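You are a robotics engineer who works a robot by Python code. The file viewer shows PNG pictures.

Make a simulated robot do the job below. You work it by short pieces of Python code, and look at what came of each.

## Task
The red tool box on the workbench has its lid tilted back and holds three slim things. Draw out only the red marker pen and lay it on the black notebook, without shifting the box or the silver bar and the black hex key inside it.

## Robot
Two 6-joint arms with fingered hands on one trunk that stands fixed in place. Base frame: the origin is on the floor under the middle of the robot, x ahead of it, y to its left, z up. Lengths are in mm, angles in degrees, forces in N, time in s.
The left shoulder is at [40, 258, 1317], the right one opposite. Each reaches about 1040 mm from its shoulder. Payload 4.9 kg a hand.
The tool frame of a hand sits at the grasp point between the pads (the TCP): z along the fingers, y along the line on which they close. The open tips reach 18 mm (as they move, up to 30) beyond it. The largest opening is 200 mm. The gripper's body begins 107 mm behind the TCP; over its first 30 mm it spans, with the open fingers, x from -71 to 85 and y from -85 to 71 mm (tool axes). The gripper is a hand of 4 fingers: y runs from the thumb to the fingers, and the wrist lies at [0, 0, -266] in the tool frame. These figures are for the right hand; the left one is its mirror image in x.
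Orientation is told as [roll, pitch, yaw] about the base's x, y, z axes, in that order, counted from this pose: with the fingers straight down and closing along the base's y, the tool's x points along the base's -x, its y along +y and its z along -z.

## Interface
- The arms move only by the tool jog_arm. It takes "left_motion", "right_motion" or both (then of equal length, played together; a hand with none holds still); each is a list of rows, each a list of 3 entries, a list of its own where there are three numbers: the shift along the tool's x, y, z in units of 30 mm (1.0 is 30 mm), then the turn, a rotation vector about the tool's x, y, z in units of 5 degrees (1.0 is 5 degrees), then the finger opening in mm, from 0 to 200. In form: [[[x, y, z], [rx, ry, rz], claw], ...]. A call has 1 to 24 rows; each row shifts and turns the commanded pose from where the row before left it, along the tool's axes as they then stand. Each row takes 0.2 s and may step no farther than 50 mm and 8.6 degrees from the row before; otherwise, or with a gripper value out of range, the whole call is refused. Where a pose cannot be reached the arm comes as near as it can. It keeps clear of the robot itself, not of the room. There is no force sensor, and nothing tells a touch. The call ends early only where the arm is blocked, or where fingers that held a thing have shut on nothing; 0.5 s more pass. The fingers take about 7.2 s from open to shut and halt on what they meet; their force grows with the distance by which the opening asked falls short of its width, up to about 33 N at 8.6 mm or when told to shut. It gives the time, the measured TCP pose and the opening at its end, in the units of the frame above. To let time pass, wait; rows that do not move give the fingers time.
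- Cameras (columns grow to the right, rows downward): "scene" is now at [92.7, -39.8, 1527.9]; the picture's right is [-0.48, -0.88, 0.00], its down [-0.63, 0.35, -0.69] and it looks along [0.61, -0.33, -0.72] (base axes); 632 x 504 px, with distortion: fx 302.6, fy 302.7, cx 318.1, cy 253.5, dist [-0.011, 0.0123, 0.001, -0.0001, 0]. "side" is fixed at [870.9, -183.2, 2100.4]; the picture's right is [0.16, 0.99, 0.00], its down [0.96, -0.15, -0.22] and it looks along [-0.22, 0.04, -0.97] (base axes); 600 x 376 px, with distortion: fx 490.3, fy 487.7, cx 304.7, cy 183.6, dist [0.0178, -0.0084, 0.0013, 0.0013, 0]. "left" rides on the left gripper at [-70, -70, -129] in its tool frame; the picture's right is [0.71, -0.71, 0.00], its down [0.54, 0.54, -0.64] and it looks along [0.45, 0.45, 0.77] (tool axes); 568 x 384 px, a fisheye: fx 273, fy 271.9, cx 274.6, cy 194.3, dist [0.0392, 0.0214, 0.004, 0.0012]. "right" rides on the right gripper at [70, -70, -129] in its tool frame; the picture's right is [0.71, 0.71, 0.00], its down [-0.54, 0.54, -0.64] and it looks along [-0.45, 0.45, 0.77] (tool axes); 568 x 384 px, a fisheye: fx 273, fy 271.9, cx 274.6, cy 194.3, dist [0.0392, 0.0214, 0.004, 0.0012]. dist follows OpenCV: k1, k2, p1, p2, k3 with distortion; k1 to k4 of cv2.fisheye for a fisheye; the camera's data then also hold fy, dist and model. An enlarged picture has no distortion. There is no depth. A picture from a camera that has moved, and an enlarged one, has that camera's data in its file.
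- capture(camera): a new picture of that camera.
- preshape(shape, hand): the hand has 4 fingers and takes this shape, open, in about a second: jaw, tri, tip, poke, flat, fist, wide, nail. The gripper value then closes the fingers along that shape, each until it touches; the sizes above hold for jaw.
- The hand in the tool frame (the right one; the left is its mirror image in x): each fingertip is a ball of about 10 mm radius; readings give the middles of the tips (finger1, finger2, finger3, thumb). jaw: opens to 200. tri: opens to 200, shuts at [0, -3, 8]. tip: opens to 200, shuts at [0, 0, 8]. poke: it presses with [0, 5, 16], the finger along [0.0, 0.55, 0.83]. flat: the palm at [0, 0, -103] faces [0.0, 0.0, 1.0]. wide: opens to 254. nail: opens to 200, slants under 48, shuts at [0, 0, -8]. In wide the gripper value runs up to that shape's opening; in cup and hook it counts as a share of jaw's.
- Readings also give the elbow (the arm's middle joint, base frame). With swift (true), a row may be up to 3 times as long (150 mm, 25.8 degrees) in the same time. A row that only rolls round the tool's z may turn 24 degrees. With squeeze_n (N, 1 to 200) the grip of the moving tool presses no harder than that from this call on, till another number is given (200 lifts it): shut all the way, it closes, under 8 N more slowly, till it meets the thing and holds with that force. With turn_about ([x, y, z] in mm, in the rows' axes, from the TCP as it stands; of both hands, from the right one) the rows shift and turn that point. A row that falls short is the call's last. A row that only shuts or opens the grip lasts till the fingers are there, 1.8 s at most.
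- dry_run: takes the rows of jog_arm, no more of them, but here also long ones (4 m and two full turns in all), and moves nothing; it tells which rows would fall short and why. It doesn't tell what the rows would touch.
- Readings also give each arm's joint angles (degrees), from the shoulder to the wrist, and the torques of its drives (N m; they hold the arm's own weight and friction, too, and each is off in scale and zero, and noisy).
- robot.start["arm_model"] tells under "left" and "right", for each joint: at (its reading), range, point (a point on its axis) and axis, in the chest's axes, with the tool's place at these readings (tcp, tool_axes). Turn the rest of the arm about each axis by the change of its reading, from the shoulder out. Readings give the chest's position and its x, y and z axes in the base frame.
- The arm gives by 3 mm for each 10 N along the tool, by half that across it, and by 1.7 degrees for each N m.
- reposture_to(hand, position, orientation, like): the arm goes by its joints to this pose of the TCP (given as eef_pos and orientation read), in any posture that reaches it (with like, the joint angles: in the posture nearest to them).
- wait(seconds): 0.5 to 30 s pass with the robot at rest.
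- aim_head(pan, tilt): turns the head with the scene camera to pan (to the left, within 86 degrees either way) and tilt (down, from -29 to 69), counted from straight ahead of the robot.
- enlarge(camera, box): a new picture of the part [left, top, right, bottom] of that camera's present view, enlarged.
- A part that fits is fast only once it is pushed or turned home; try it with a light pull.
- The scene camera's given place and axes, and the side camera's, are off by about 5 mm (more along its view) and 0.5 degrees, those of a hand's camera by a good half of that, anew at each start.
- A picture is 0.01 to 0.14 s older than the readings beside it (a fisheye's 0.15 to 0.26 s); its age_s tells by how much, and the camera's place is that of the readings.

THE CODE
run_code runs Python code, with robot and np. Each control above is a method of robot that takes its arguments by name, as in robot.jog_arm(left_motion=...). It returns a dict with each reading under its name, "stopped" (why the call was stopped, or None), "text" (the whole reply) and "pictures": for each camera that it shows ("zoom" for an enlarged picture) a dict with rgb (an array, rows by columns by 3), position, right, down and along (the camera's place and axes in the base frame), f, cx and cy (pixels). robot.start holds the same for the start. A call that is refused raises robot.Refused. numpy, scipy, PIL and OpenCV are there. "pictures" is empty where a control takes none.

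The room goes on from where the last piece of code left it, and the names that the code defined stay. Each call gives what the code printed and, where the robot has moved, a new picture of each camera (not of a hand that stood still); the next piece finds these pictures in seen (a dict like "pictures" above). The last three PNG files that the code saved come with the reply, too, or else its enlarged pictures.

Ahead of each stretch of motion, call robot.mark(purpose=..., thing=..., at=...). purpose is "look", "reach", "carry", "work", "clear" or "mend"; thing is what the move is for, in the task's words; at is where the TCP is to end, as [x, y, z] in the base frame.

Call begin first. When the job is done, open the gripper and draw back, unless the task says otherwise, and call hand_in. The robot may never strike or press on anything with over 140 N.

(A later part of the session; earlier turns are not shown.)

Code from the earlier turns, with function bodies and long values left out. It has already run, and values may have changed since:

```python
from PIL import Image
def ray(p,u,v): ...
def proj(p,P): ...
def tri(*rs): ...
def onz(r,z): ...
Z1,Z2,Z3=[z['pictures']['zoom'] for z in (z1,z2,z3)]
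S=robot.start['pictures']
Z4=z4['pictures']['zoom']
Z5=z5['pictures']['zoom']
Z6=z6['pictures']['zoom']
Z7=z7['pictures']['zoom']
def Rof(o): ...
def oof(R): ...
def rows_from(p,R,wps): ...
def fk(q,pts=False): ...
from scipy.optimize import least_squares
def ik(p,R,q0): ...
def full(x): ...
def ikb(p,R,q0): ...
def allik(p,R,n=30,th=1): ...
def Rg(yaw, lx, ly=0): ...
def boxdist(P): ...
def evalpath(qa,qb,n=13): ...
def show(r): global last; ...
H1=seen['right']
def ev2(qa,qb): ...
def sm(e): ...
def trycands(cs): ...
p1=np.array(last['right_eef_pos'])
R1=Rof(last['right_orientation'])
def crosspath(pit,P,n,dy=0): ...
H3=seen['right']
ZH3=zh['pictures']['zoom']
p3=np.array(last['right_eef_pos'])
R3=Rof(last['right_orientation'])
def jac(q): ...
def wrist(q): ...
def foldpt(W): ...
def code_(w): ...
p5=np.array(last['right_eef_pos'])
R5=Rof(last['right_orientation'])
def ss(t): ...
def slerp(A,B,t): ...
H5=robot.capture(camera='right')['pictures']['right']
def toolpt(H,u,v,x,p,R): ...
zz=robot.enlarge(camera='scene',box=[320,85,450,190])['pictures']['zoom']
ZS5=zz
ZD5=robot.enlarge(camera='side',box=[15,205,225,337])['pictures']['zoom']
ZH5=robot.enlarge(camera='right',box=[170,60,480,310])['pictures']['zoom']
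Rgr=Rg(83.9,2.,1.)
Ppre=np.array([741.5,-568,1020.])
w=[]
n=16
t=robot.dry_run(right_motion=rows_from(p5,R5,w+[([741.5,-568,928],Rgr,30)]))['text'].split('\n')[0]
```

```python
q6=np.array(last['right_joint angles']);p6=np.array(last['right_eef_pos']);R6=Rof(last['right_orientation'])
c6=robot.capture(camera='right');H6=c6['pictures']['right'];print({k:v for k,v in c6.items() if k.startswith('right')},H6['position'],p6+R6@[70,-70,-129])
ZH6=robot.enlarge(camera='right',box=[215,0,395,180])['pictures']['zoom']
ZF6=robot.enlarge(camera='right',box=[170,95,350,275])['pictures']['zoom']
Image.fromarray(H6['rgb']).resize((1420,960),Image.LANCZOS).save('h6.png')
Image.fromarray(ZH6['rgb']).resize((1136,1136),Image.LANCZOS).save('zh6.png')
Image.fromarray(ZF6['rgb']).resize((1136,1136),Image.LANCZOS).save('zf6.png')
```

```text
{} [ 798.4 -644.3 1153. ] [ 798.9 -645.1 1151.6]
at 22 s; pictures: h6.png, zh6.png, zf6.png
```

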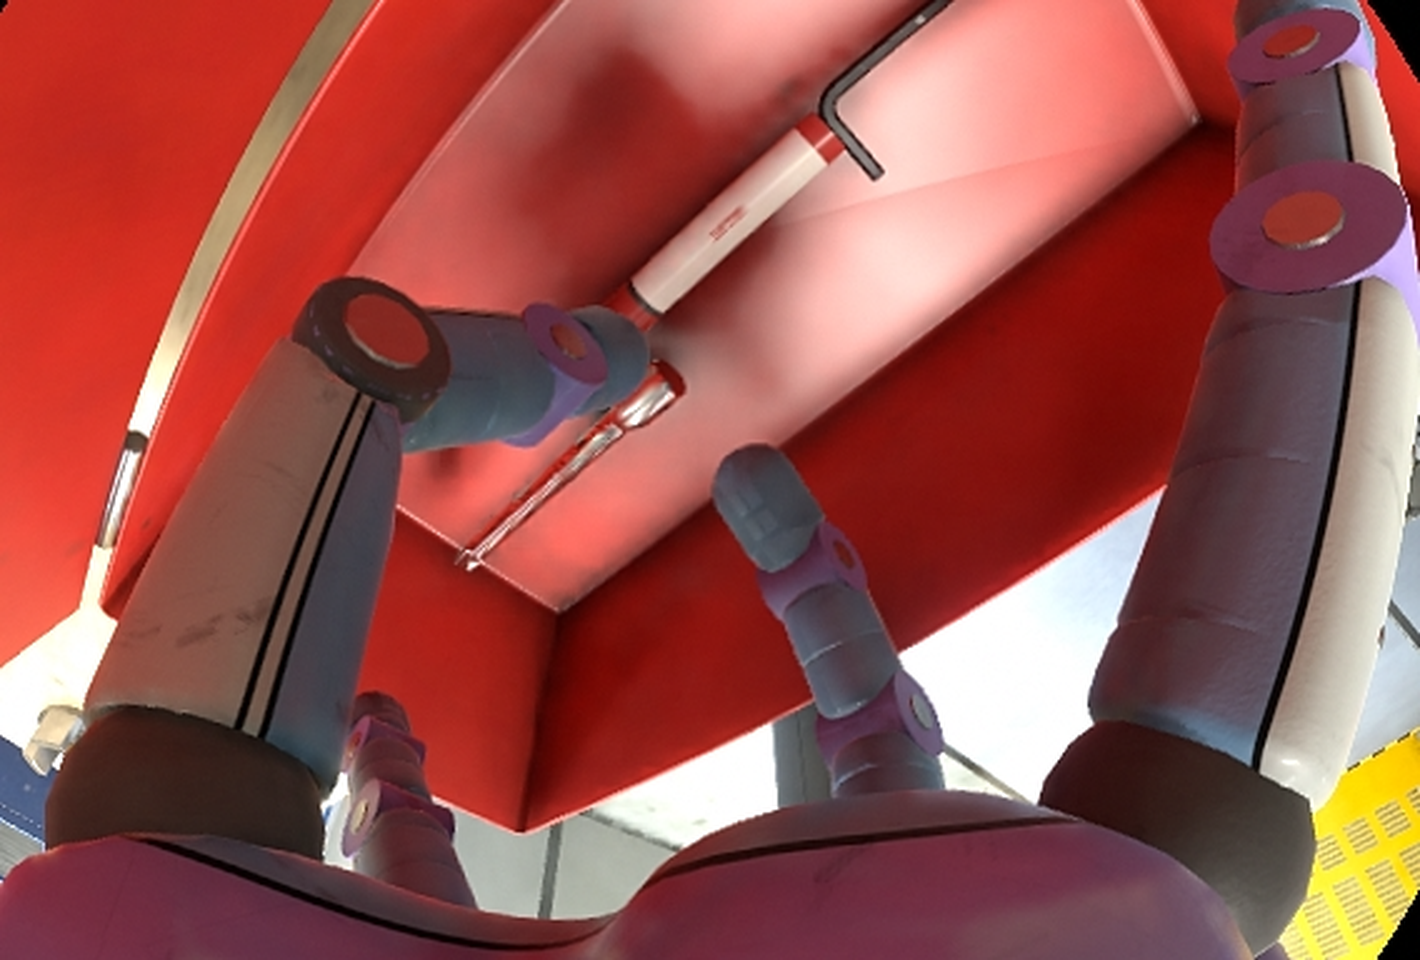

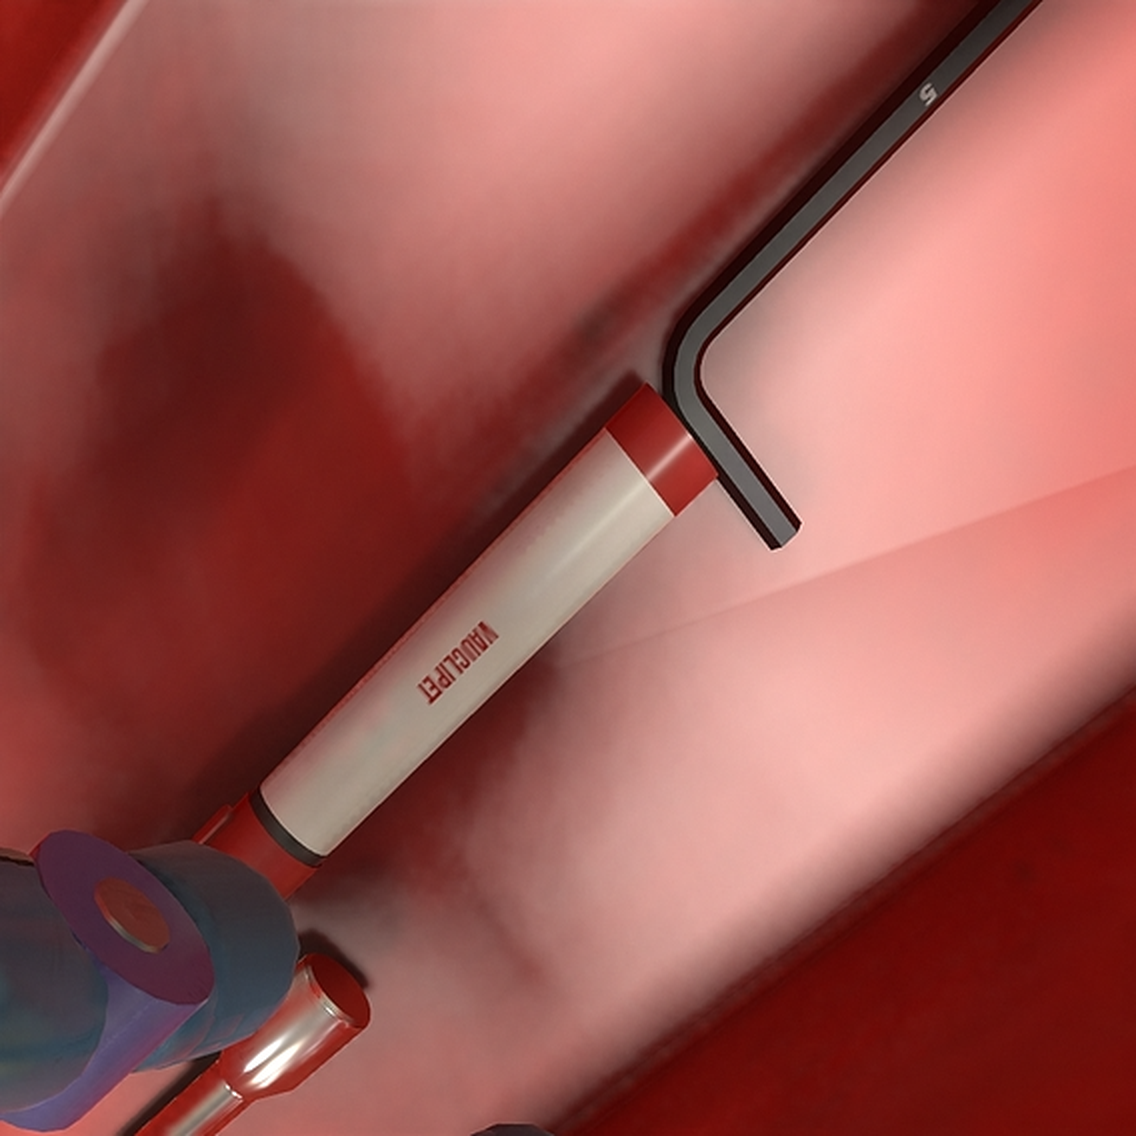

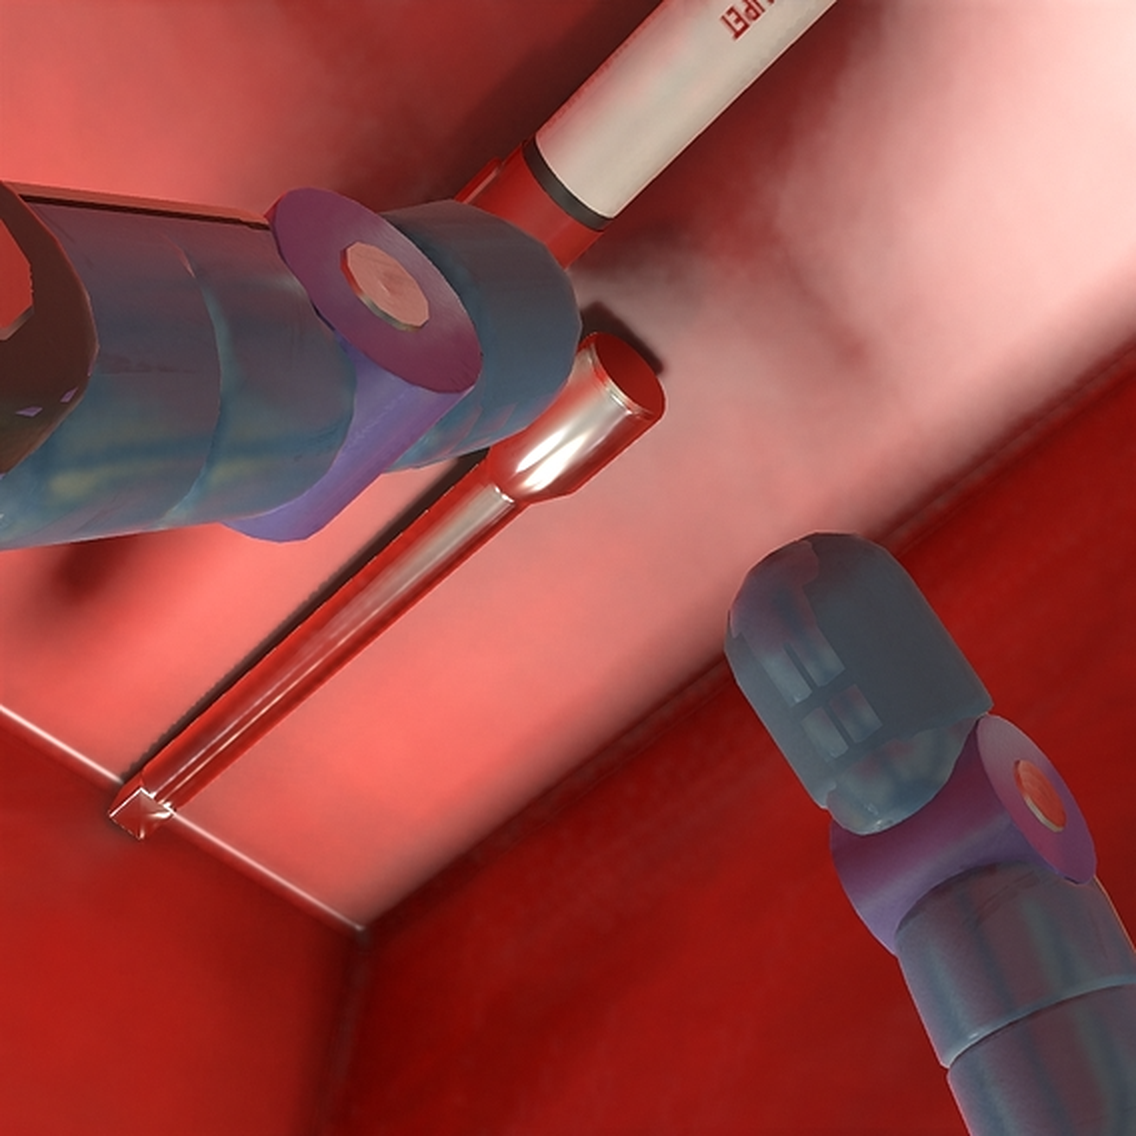

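```python
def s2(u,v,k=2): return ((u+.5)/k-.5,(v+.5)/k-.5)
H0=S['right']
obs={
'hex5':[('side',0,Z7,(222,241)),('hand',3,ZH3,(391,174)),('hand',5,ZH5,(443,153)),('hand',6,ZH6,s2(928,94))],
'hexs':[('side',0,Z7,(387,113)),('hand',3,ZH3,(350.5,266)),('hand',5,ZH5,(412.5,224)),('hand',6,ZH6,s2(790,539))],
'text':[('side',0,Z7,(542,194.5)),('hand',3,ZH3,(245,276)),('hand',5,ZH5,(333,234)),('hand',6,ZH6,s2(458,663))],
'rimNL':[('side',0,ZD5,(534,33)),('scene',0,Z3,(288,325)),('hand',5,ZH5,(114,466)),('hand',6,H6,s2(521,833,2.5)),('hand',0,H0,(350,270))],
'rimFL':[('side',0,ZD5,(539,283)),('scene',0,Z3,(230,244)),('hand',5,ZH5,(49,268))],
'rimNR':[('side',0,Z1,(77,60)),('scene',0,Z3,(572,254)),('hand',5,H5,s2(1409,205,2.5))],
'floorFR':[('side',0,ZD5,(116,302)),('hand',5,ZH5,(464,13))],
'floorNR':[('side',0,ZD5,(127,85)),('hand',6,H6,s2(1198,120,2.5))],
'floorNL':[('hand',6,ZF6,s2(364,930))],
'botNL':[('side',0,Z1,(483,57)),('scene',0,Z3,(289,413)),('hand',0,H0,(337,210))],
'lidTL':[('side',0,Z1,(416,311)),('scene',0,Z3,(204,68)),('hand',5,H5,s2(146,271,2.5)),('hand',1,H1,(178,93))],
'nba':[('side',0,Z4,(131,84)),('scene',0,Z5,(481,310))],
'nbb':[('side',0,Z4,(316,41)),('scene',0,Z5,(218,424)),('hand',5,ZH5,(71,534))],
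'nbc':[('side',0,Z4,(381,307)),('scene',0,Z5,(57,189)),('hand',5,ZH5,(15,394))],
'nbd':[('side',0,Z4,(189,354)),('scene',0,Z5,(299,100)),('hand',1,H1,(277,210))],
}
del obs['floorNL']
known=[(6,ZF6,s2(822,632),p6+R6@[-.2,24.6,7.6]),(6,ZF6,s2(455,324),p6+R6@[.4,-26,8]),(5,ZH5,(231,319),p5+R5@[.2,36.5,7.3]),(5,ZH5,(95,209),p5+R5@[.1,-36.9,7.5])]
names=list(obs);X0=np.array([tri(*[ray(p,*uv) for c,i,p,uv in obs[k]])[0] for k in names])
cams=['side','scene','hand'];pids=[0,1,3,5,6]
def corr(x,c,i,p,uv,pose=True):
    o,d=ray(p,*uv);j=cams.index(c)*6
    base={0:H0,1:H1,3:H3,5:H5,6:H6}[i] if c=='hand' else S[c]
    M=np.array([base['right'],base['down'],base['along']]).T
    o=o+M@x[j:j+3];rv=M@x[j+3:j+6]
    if c=='hand' and pose:
        k=18+pids.index(i)*6;o=o+x[k:k+3];rv=rv+x[k+3:k+6]
    return o,d+np.cross(np.radians(rv),d)
sig=np.r_[[5,5,8,.5,.5,.5]*2,[2.5,2.5,3,.3,.3,.3],[.8,.8,.8,.15,.15,.15]*5]
def resid(x):
    r=[x[:48]/sig];X=x[48:].reshape(-1,3)
    for k,P in zip(names,X):
        for c,i,p,uv in obs[k]:
            o,d=corr(x,c,i,p,uv);v=P-o;L=np.linalg.norm(v);r.append(np.cross(v,d)/np.hypot(L/p['f'],.4 if k in('hex5','hexs','text') else 1))
    for i,p,uv,P in known:
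        o,d=corr(x,'hand',i,p,uv);r.append(np.cross(P-o,d)/1.)
    return np.concatenate(r)
sol=least_squares(resid,np.r_[np.zeros(48),X0.ravel()],loss='soft_l1');xs=sol.x
cov=np.linalg.inv(sol.jac.T@sol.jac);sd=np.sqrt(np.diag(cov))
print(sol.cost);print(xs[:48].reshape(-1,6))
XX=dict(zip(names,xs[48:].reshape(-1,3)))
for k,s_ in zip(names,sd[48:].reshape(-1,3)): print(k,XX[k],s_)
```

```text
12.382679239070383
[[-1.4  2.6  5.5 -0.3  0.  -0. ]
 [ 0.5  3.1 -1.3 -0.5  0.1 -0.2]
 [ 1.2  1.4 10.   0.1  0.1 -0.2]
 [-0.1  0.1  0.  -0.   0.   0. ]
 [ 0.1  0.2  0.2  0.1 -0.1  0. ]
 [-0.2  0.  -0.1  0.   0.  -0. ]
 [-0.4  0.1 -0.1 -0.1  0.  -0. ]
 [-0.  -0.1 -0.5  0.  -0.   0. ]]
hex5 [ 741.5 -691.   906.7] [1.1 1.6 2.5]
hexs [ 713.1 -642.9  906.6] [1.  1.2 2.1]
text [ 744.1 -597.   919.3] [0.9 1.  1.8]
rimNL [ 673.2 -378.8 1028.9] [1.2 1.4 1.6]
rimFL [ 859.2 -397.4 1026.8] [1.7 1.5 2.1]
rimNR [ 636.5 -753.4 1029.3] [1.6 2.7 3.5]
floorFR [ 817.8 -768.7  904.2] [1.8 2.7 4.1]
floorNR [ 637.7 -753.   899.3] [2.6 3.1 5.6]
botNL [ 674.1 -379.   900. ] [1.8 1.7 2.9]
lidTL [ 915.7 -402.3 1214.7] [2.  1.6 2. ]
nba [ 680.  -298.1  909.4] [1.8 1.8 2.8]
nbb [ 669.5 -151.3  909.3] [2.  2.3 2.7]
nbc [ 877.2 -134.5  910. ] [2.6 2.4 2.9]
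nbd [ 888.8 -282.5  909.1] [2.2 1.8 3.1]
at 22 s; pictures: none, as the robot has not moved
```

```python
def cr(p,uv,i=6): 
    o,d=corr(xs,'hand',i,p,uv);return o,d/np.linalg.norm(d)
for k in ('hex5','hexs','text','rimNL'):
    print(k,'hand only, uncorrected',tri(*[ray(p,*uv) for c,i,p,uv in obs[k] if c=='hand']))
zc_=910.5
E=[]
for a,b in (((604,431),(675,516)),((260,787),(327,856))):
    (o,d1),(o,d2)=cr(ZH6,s2(*a)),cr(ZH6,s2(*b));d=(d1+d2)/2;P=onz((o,d),zc_);E.append(P);print(P,'dia',np.linalg.norm(d1-d2)*np.linalg.norm(P-o))
ax=(E[1]-E[0])/np.linalg.norm(E[1]-E[0]);print('angle',np.degrees(np.arctan2(ax[0],ax[1])))
tail=onz(cr(ZH6,s2(682,429)),zc_);cap=onz(corr(xs,'side',0,Z6,(436,182)),zc_);print(tail,cap,np.linalg.norm(cap-tail),(tail+cap)/2)
by=XX['rimNL']-XX['rimNR'];by[2]=0;by/=np.linalg.norm(by);bx=np.array([by[1],-by[0],0]);print(np.degrees(np.arctan2(by[0],by[1])))
M=E[0]+ax*(((tail+cap)/2-E[0])@ax);print('M',M)
for k in ('rimNL','rimNR','rimFL','floorFR','floorNR','botNL'): print(k,round((XX[k]-M)@bx,1),round((XX[k]-M)@by,1))
for k,uv in (('near rim',(1000,591)),('near rim',(700,753)),('far rim',(290,135)),('far rim',(200,295))): print(k,(onz(cr(H6,s2(*uv,2.5)),1028.5)-M)@np.array([bx,by]).T)
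def tp(uv,x):
    o,d=cr(H6,s2(*uv,2.5));o=R6.T@(o-p6);d=R6.T@d;return o+d*(x-o[0])/d[0]
print('tPIP',tp((387,330),13),'edge',tp((308,318),12),'fPIP',tp((922,713),12),'edge',tp((938,750),11),'tDIP',tp((570,342),11),'fDIP',tp((843,556),11))
```

```text
hex5 hand only, uncorrected (array([ 743.2, -697.4,  900.3]), [0.6, 1.2, 1.0])
hexs hand only, uncorrected (array([ 713.3, -646.9,  901.1]), [0.6, 0.9, 0.5])
text hand only, uncorrected (array([ 746.1, -598.9,  913.3]), [1.1, 0.9, 0.2])
rimNL hand only, uncorrected (array([ 674.2, -376.9, 1032.5]), [2.5, 2.6, 2.8])
[ 739.3 -634.3  910.5] dia 16.55828777558087
[ 746.9 -555.8  910.5] dia 16.85074769302742
angle 5.545996223746994
[ 738.8 -642.6  910.5] [ 753.  -507.3  910.5] 135.99055043954377 [ 745.9 -574.9  910.5]
5.605145975157588
M [ 745.1 -574.9  910.5]
rimNL -90.6 188.1
rimNR -90.6 -188.3
rimFL 96.3 187.7
floorFR 91.3 -185.9
floorNR -89.5 -187.8
botNL -89.7 188.0
near rim [-91.2 -28.3]
near rim [-90.7  82.3]
far rim [97.  -0.4]
far rim [98.7 42.1]
tPIP [ 13.  -64.8 -49.9] edge [ 12.  -73.2 -56.1] fPIP [ 12.   60.8 -49.1] edge [ 11.   67.  -55.8] tDIP [ 11.  -38.9 -17.2] fDIP [ 11.   41.4 -13.8]
at 22 s; pictures: none, as the robot has not moved
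```

```python
Rgr=Rg(84.4,2.3,3.)
P7=np.array([745.1,-572.3,944.])
w=[];n=8
for i in range(1,n+1):
    t=i/n;P=p6.copy();P[:2]+=(P7-p6)[:2]*ss(t*2);P[2]+=(P7-p6)[2]*ss(t);w.append((P,slerp(R6,Rgr,ss(t*1.5)),30))
t=robot.dry_run(right_motion=rows_from(p6,R6,w+[([745.1,-572.3,912],Rgr,30)]))['text'].split('\n')[0];print(t)
if 'every row' in t:
    robot.mark(purpose='reach',thing='red marker pen',at=P7.tolist())
    show(robot.jog_arm(right_motion=rows_from(p6,R6,w)))
    p7=np.array(last['right_eef_pos']);R7=Rof(last['right_orientation'])
    H7=robot.capture(camera='right')['pictures']['right']
    ZH7=robot.enlarge(camera='right',box=[200,20,430,250])['pictures']['zoom']
    Image.fromarray(ZH7['rgb']).resize((1136,1136),Image.LANCZOS).save('zh7.png')
```

```text
every row is in reach
stopped None t 24.3
  right_eef_pos [744.0, -570.3, 945.6]
  right_orientation [-2.2, 3.1, 84.0]
  right_finger_gap 29.9
  right_shape tip
  right_fingertips [[146.2, 0.2, -13.1], [-0.2, 24.6, 7.6], [-145.5, -0.8, -12.5], [0.4, -26.0, 8.0]]
  right_joint angles [65.6, 23.7, 0.0, 28.0, 44.5, -113.0, -158.0]
  right_joint torques [32.82, 5.9, -0.14, 7.52, 0.21, -0.03, -0.07]
  right_elbow [367.0, -408.6, 1204.7]
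  right joints allow a turn about the tool's z of [330.0, -10.0]
at 24 s; pictures: scene, right, side, zh7.png
```

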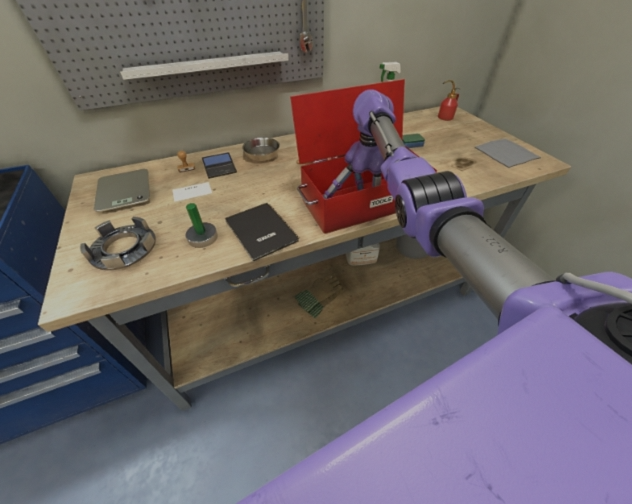

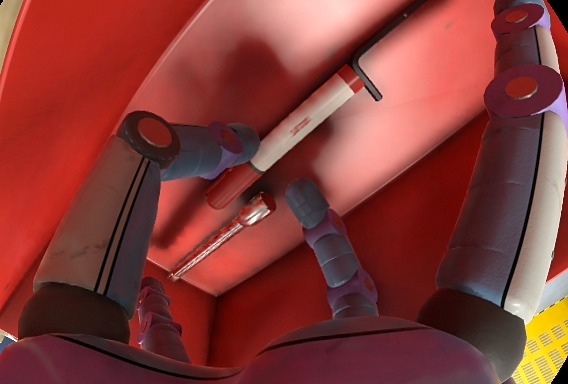

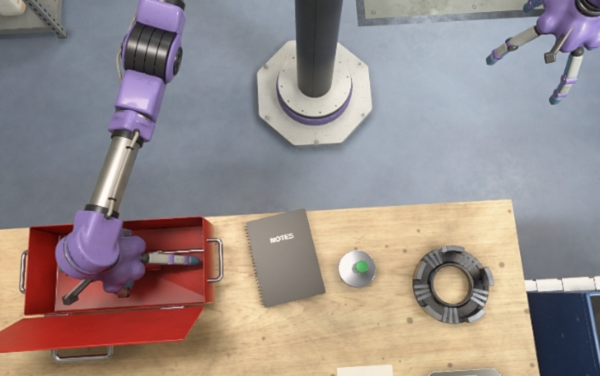

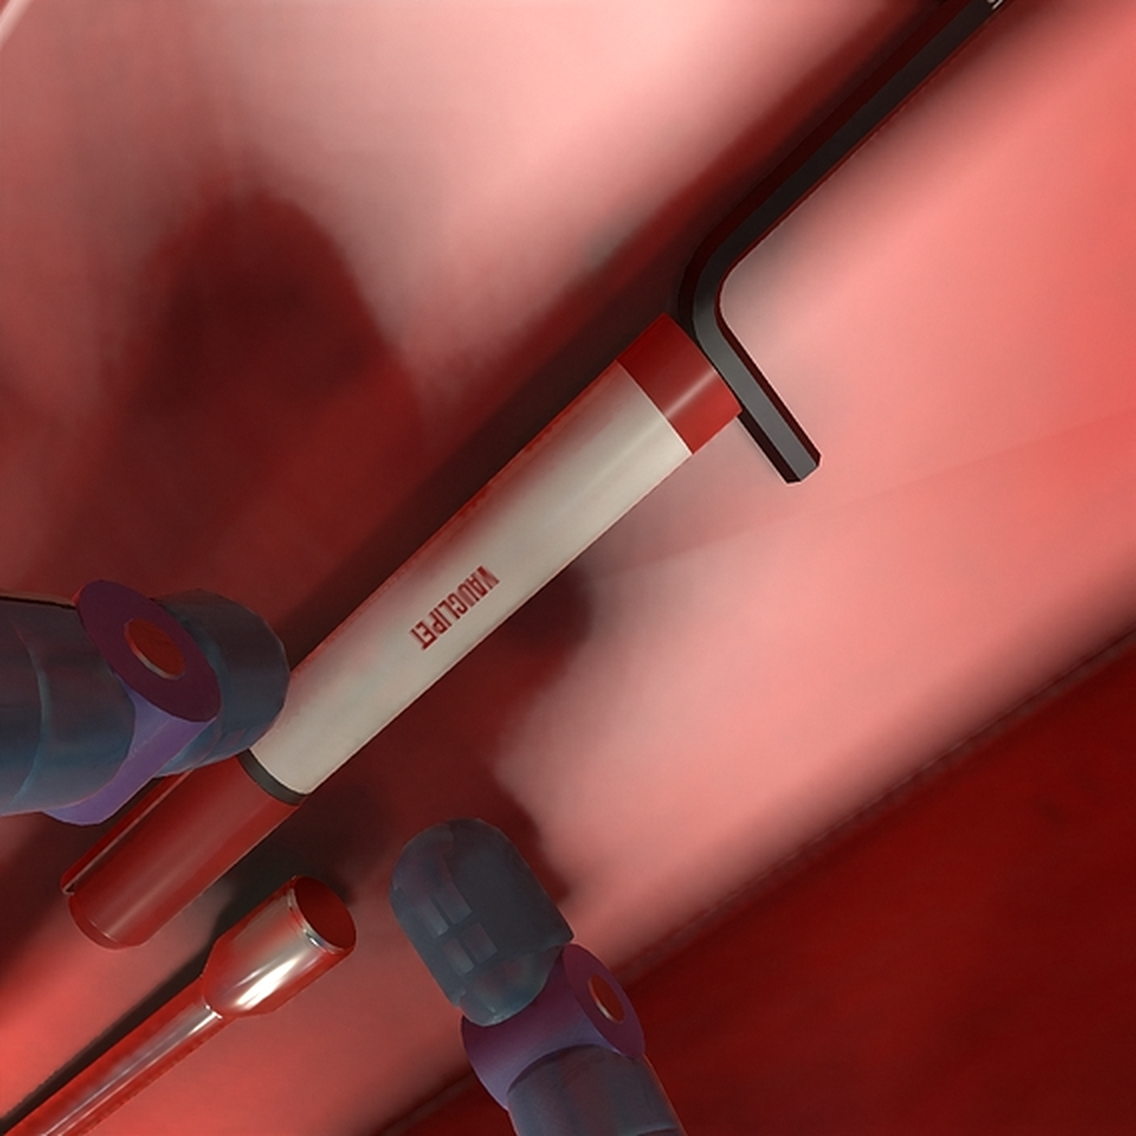

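```python
def crh(p,uv,base):
    o,d=ray(p,*uv);Mx=np.array([base['right'],base['down'],base['along']]).T
    o=o+Mx@xs[12:15];d=d+np.cross(np.radians(Mx@xs[15:18]),d);return o,d/np.linalg.norm(d)
for k,uv in (('hexs',(809,473)),('text',(454,609))):
    r7=crh(ZH7,s2(*uv),H7)
    print(k,XX[k],onz(r7,XX[k][2]),tri(r7,*[cr(p,u,i) for c,i,p,u in obs[k] if c=='hand']))
(o,d1),(o,d2)=crh(ZH7,s2(616,361),H7),crh(ZH7,s2(692,453),H7);P=onz((o,(d1+d2)/2),910.5);print(P,np.linalg.norm(d1-d2)*np.linalg.norm(P-o))
# white length along lower edge in both pictures -> depth by scale
for z in (900,905,910,915,920):
    a=[onz(cr(ZH6,s2(*u)),z) for u in ((675,516),(327,856))];b=[onz(crh(ZH7,s2(*u),H7),z) for u in ((692,453),(306,793))]
    print(z,a,b,round(np.linalg.norm(a[0]-a[1]),2),round(np.linalg.norm(b[0]-b[1]),2))
print('cap end',onz(crh(ZH7,s2(105,920),H7),910.5))
```

```text
hexs [ 713.1 -642.9  906.6] [ 714.4 -643.3  906.6] (array([ 713.2, -643. ,  905.2]), [0.7, 0.2, 0.3, 0.7])
text [ 744.1 -597.   919.3] [ 745.3 -597.6  919.3] (array([ 744.4, -596.8,  917.7]), [0.6, 0.3, 0.6, 0.5])
[ 740.6 -634.9  910.5] 16.507112172557974
900 [array([ 728. , -633.4,  900. ]), array([ 735.8, -550.7,  900. ])] [array([ 727.5, -634.2,  900. ]), array([ 735.9, -549.3,  900. ])] 83.04 85.26
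905 [array([ 729.3, -633.5,  905. ]), array([ 737. , -552.5,  905. ])] [array([ 729.5, -634.2,  905. ]), array([ 737.7, -551.8,  905. ])] 81.35 82.79
910 [array([ 730.6, -633.6,  910. ]), array([ 738.2, -554.3,  910. ])] [array([ 731.5, -634.2,  910. ]), array([ 739.5, -554.3,  910. ])] 79.66 80.33
915 [array([ 731.9, -633.8,  915. ]), array([ 739.3, -556.2,  915. ])] [array([ 733.5, -634.3,  915. ]), array([ 741.3, -556.8,  915. ])] 77.96 77.87
920 [array([ 733.3, -633.9,  920. ]), array([ 740.5, -558. ,  920. ])] [array([ 735.6, -634.3,  920. ]), array([ 743.1, -559.3,  920. ])] 76.27 75.4
cap end [ 751.9 -508.6  910.5]
at 24 s; pictures: none, as the robot has not moved
```

```python
P8=np.array([745.5,-572.3,919.5])
w=[(p7+(P8-p7)*np.array([min(1,t*2),min(1,t*2),t]),R7,30) for t in (.3,.6,.82,.94,1)]
robot.mark(purpose='reach',thing='red marker pen',at=P8.tolist())
show(robot.jog_arm(right_motion=rows_from(p7,R7,w)))
p8=np.array(last['right_eef_pos']);R8=Rof(last['right_orientation'])
H8=robot.capture(camera='right')['pictures']['right']
ZH8=robot.enlarge(camera='right',box=[190,30,420,260])['pictures']['zoom']
Image.fromarray(ZH8['rgb']).resize((1136,1136),Image.LANCZOS).save('zh8.png')
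```

```text
stopped None t 25.8
  right_eef_pos [745.8, -574.4, 921.8]
  right_orientation [-2.1, 2.8, 84.2]
  right_finger_gap 30.5
  right_shape tip
  right_fingertips [[146.2, 0.2, -13.1], [-0.4, 22.9, 7.6], [-145.5, -0.8, -12.5], [0.4, -26.0, 8.0]]
  right_joint angles [68.9, 23.4, 0.0, 18.9, 39.0, -104.8, -163.1]
  right_joint torques [29.97, 3.75, -0.06, 6.13, 0.48, 0.25, -0.09]
  right_elbow [373.3, -405.8, 1222.3]
  right joints allow a turn about the tool's z of [340.0, -10.0]
at 26 s; pictures: scene, right, side, zh8.png
```

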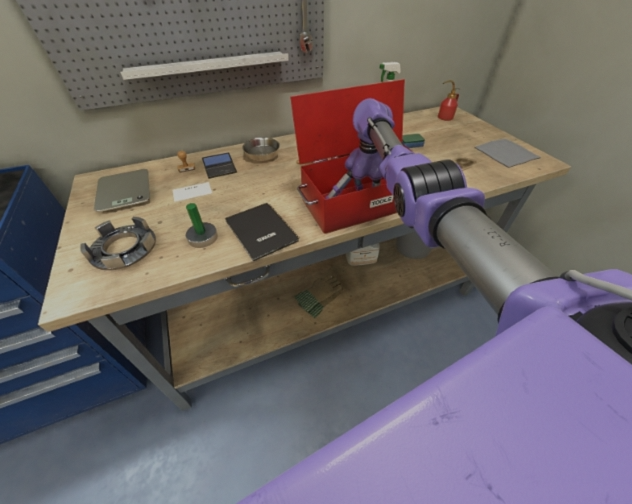

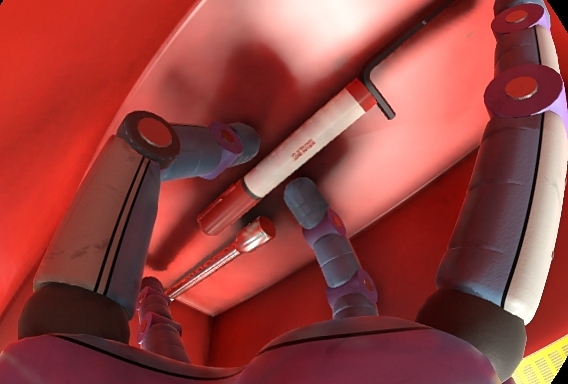

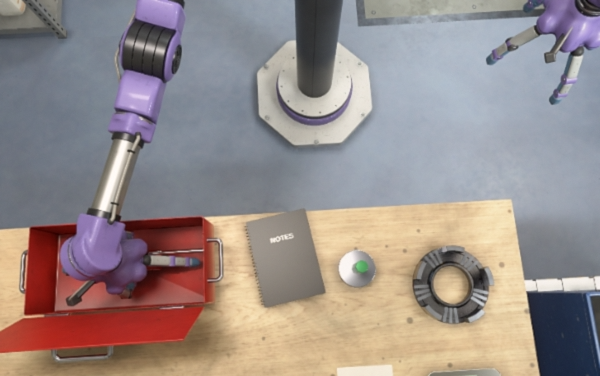

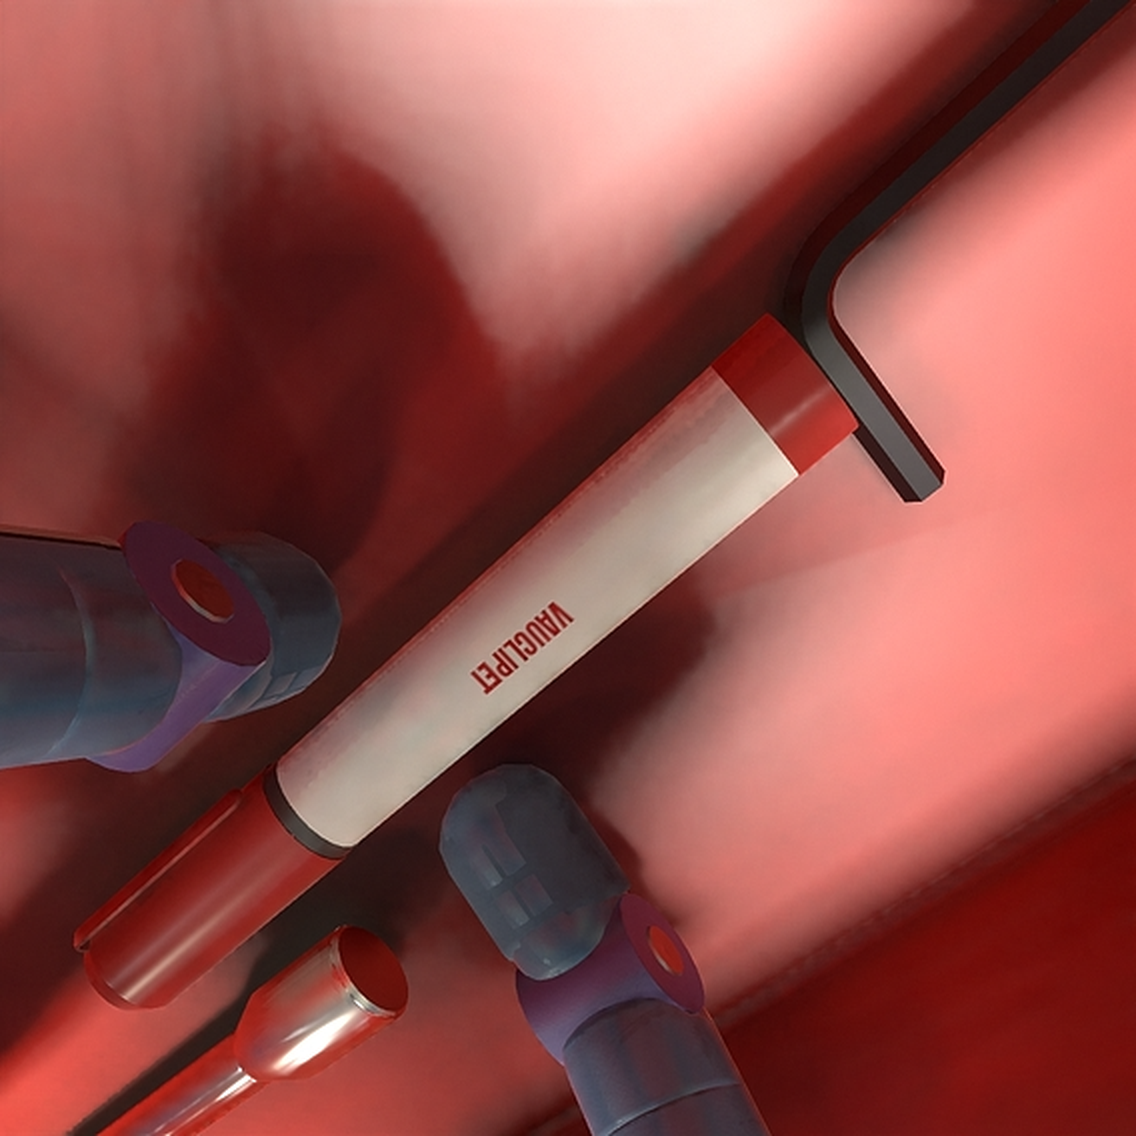

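```python
robot.mark(purpose='reach',thing='red marker pen',at=p8.tolist())
show(robot.jog_arm(right_motion=[[[0,0,0],[0,0,0],0]],squeeze_n=7))
p9=np.array(last['right_eef_pos']);R9=Rof(last['right_orientation'])
H9=robot.capture(camera='right')['pictures']['right']
ZH9=robot.enlarge(camera='right',box=[190,30,420,260])['pictures']['zoom']
Image.fromarray(ZH9['rgb']).resize((1136,1136),Image.LANCZOS).save('zh9.png')
```

```text
stopped None t 27.4
  right_eef_pos [746.8, -573.2, 923.3]
  right_orientation [-2.2, 2.8, 84.1]
  right_finger_gap 15.9
  right_shape tip
  right_fingertips [[130.9, -0.3, -2.2], [0.7, 16.5, 7.4], [-131.7, -0.2, -1.9], [-0.4, -16.7, 7.9]]
  right_joint angles [68.8, 23.4, 0.0, 19.1, 39.1, -104.7, -163.2]
  right_joint torques [29.74, 4.35, -0.53, 5.91, 0.25, 0.24, -0.06]
  right_elbow [369.5, -406.6, 1222.6]
  right joints allow a turn about the tool's z of [340.0, -10.0]
at 27 s; pictures: scene, right, side, zh9.png
```

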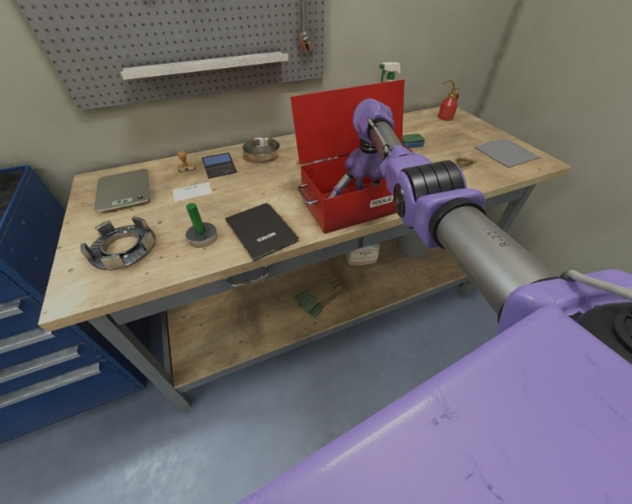

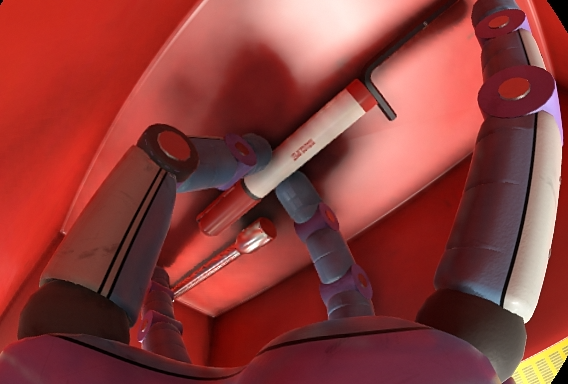

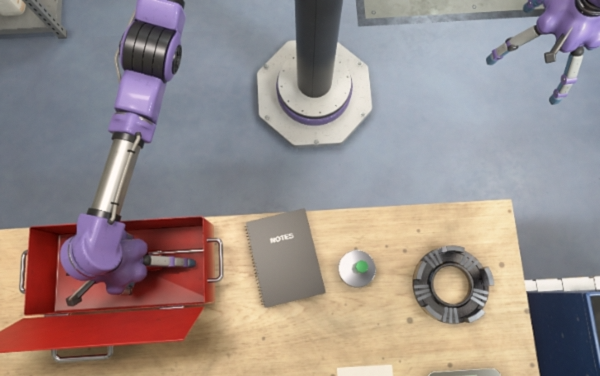

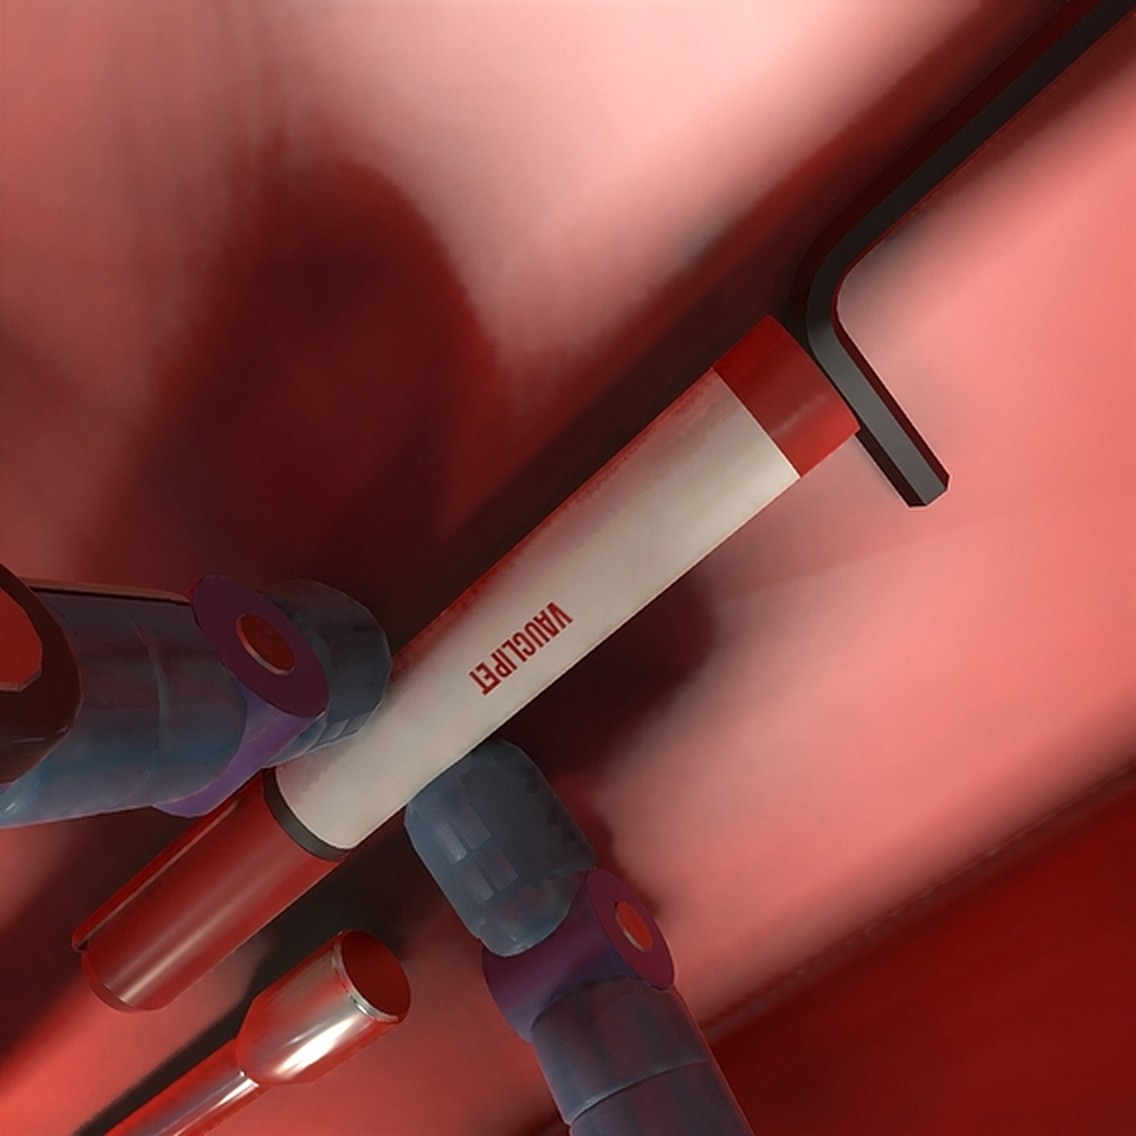

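```python
w=[(p9+by*d+[0,0,z],R9,0) for d,z in ((.5,3),(2,8),(3,15),(4,23),(4,31),(4,39))]
robot.mark(purpose='carry',thing='red marker pen',at=w[-1][0].tolist())
show(robot.jog_arm(right_motion=rows_from(p9,R9,w)))
p10=np.array(last['right_eef_pos']);R10=Rof(last['right_orientation'])
H10=robot.capture(camera='right')['pictures']['right']
ZH10=robot.enlarge(camera='right',box=[190,30,420,260])['pictures']['zoom']
Image.fromarray(ZH10['rgb']).resize((1136,1136),Image.LANCZOS).save('zh10.png')
```

```text
stopped stopped in row 6 (right hand): the held thing left the tool; the commanded pose is now the measured one t 29.1
  right_eef_pos [747.2, -569.9, 958.7]
  right_orientation [-2.3, 2.9, 84.1]
  right_finger_gap 0.0
  right_shape tip
  right_fingertips [[144.6, 0.3, -14.4], [0.4, 10.3, 7.9], [-145.2, -0.1, -13.2], [0.0, -8.3, 8.1]]
  right_joint angles [66.7, 23.7, 0.0, 27.8, 44.7, -114.2, -157.5]
  right_joint torques [34.66, 6.73, -0.32, 6.87, 0.04, 0.09, -0.07]
  right_elbow [368.1, -408.9, 1211.6]
  right joints allow a turn about the tool's z of [330.0, -10.0]
at 29 s; pictures: scene, right, side, zh10.png
```

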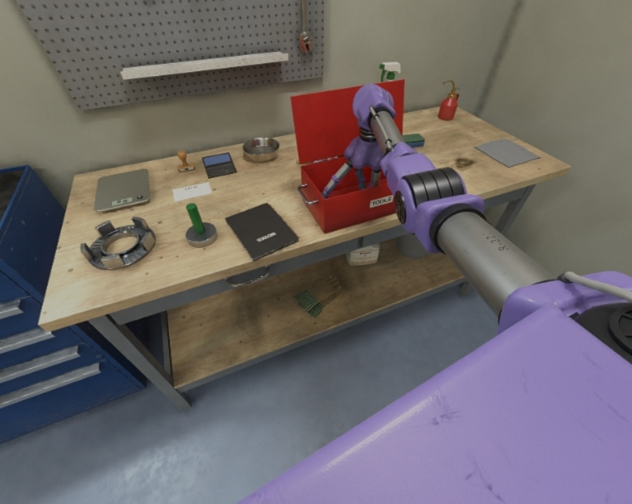

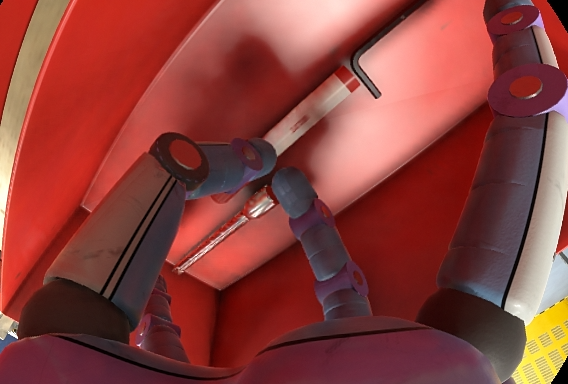

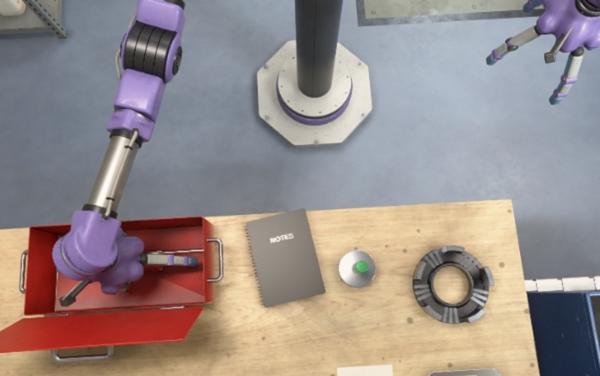

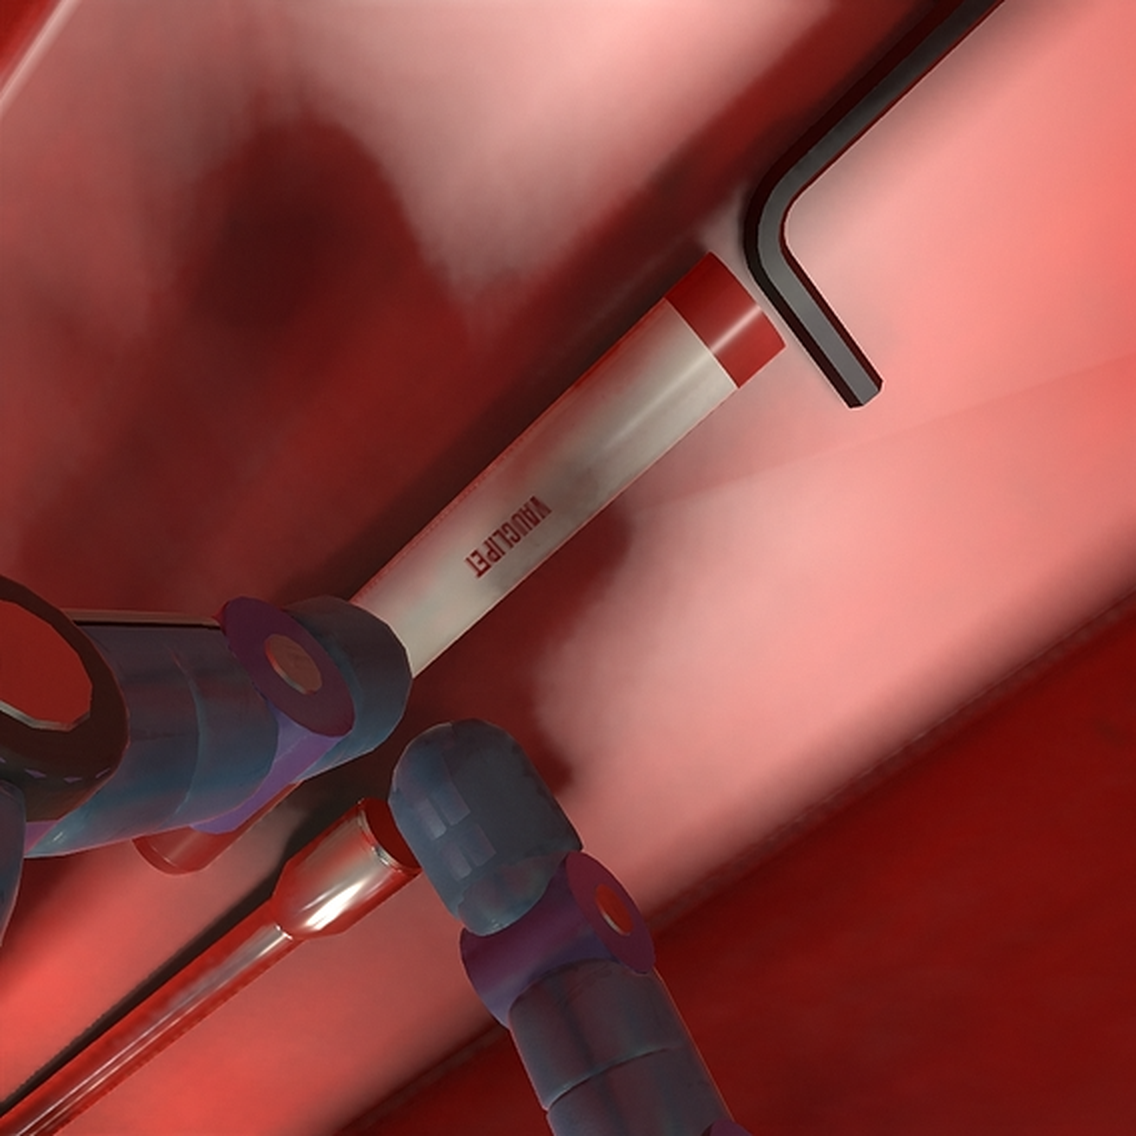

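```python
def tl(p,uv,base,corrected=True):
    # ray in the tool frame, from the nominal mount
    o,d=ray(p,*uv);Mx=np.array([base['right'],base['down'],base['along']]).T
    dc=Mx.T@d
    al=np.array([-.4545,.4545,.7660]);ri=np.array([.70711,.70711,0]);Mt=np.array([ri,np.cross(al,ri),al]).T
    o=np.array([70,-70,-129.])
    if corrected: o=o+Mt@xs[12:15];dc=dc+np.cross(np.radians(xs[15:18]),dc)
    d=Mt@dc;return o,d/np.linalg.norm(d)
def onx(r,x=0): o,d=r;return o+d*(x-o[0])/d[0]
for nm,Z,H,a,b in (('open',ZH8,H8,(248,622),(520,845)),('grip',ZH9,H9,(297,668),(487,820))):
    print(nm,onx(tl(Z,s2(*a),H)),onx(tl(Z,s2(*b),H)))
for nm,Z,H,e1,e2 in (('8',ZH8,H8,((710,368),(277,768)),((798,473),(352,846))),('9',ZH9,H9,((712,371),(277,768)),((800,476),(352,848))),('7',ZH7,H7,((616,361),(290,673)),((692,453),(306,793))),('6',ZH6,H6,((604,431),(260,787)),((675,516),(327,856)))):
    ang_=[]
    for e in (e1,e2):
        (o,d1),(o,d2)=[tl(Z,s2(*u),H) for u in e];n_=np.cross(d1,d2);n_/=np.linalg.norm(n_);ang_.append(n_)
    out=[]
    for rad in (8,8.3,8.6):
        A=np.array([ang_[0],ang_[1],[1,0,0]]);sg=np.sign(ang_[0][1])
        out.append(np.linalg.solve(A,[ang_[0]@o+sg*rad,ang_[1]@o-sg*rad,0]))
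    print(nm,out)
print(p6,p7,p8,p9,[fk(np.array(q))[0] for q in (q6,[65.6,23.7,0,28,44.5,-113,-158],[68.9,23.4,0,18.9,39,-104.8,-163.1],[68.8,23.4,0,19.1,39.1,-104.7,-163.2],last['right_joint angles'])])
H10b=robot.capture(camera='right')['pictures']['right']
ZH10b=robot.enlarge(camera='right',box=[190,30,420,260])['pictures']['zoom']
def bright(Z,name,box=None,k=2):
    im=Image.fromarray((255*(Z['rgb']/255.)**.6).astype('uint8'))
    if box: im=im.crop(box)
    im.resize((im.width*k,im.height*k),Image.LANCZOS).save(name)
bright(ZH8,'b8.png',(60,230,360,530),4);bright(ZH9,'b9.png',(60,230,360,530),4);bright(ZH10b,'b10.png')
```

```text
open [  0.  -26.5   8. ] [ 0.  27.6  8.2]
grip [  0.  -17.8   6.8] [ 0.  20.1  7.7]
8 [array([0. , 0.3, 8.8]), array([ 0. ,  2.6, 13.7]), array([ 0. ,  4.9, 18.7])]
9 [array([ 0. , -0.3,  7.2]), array([ 0. ,  2.1, 12.2]), array([ 0. ,  4.4, 17.2])]
7 [array([ 0. , -2.2, 30.6]), array([ 0. ,  0. , 36.4]), array([ 0. ,  2.3, 42.2])]
6 [array([ 0. , -4.1, 98.5]), array([  0. ,  -1.8, 106.9]), array([  0. ,   0.4, 115.4])]
[ 740.5 -571.2 1019. ] [ 744.  -570.3  945.6] [ 745.8 -574.4  921.8] [ 746.8 -573.2  923.3] [array([ 739.2, -570.8, 1019.7]), array([ 743.6, -569.7,  945.1]), array([ 744.8, -574.4,  922. ]), array([ 745.8, -574.1,  922.2]), array([ 745.4, -570.1,  957.1])]
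at 29 s; pictures: b8.png, b9.png, b10.png
```

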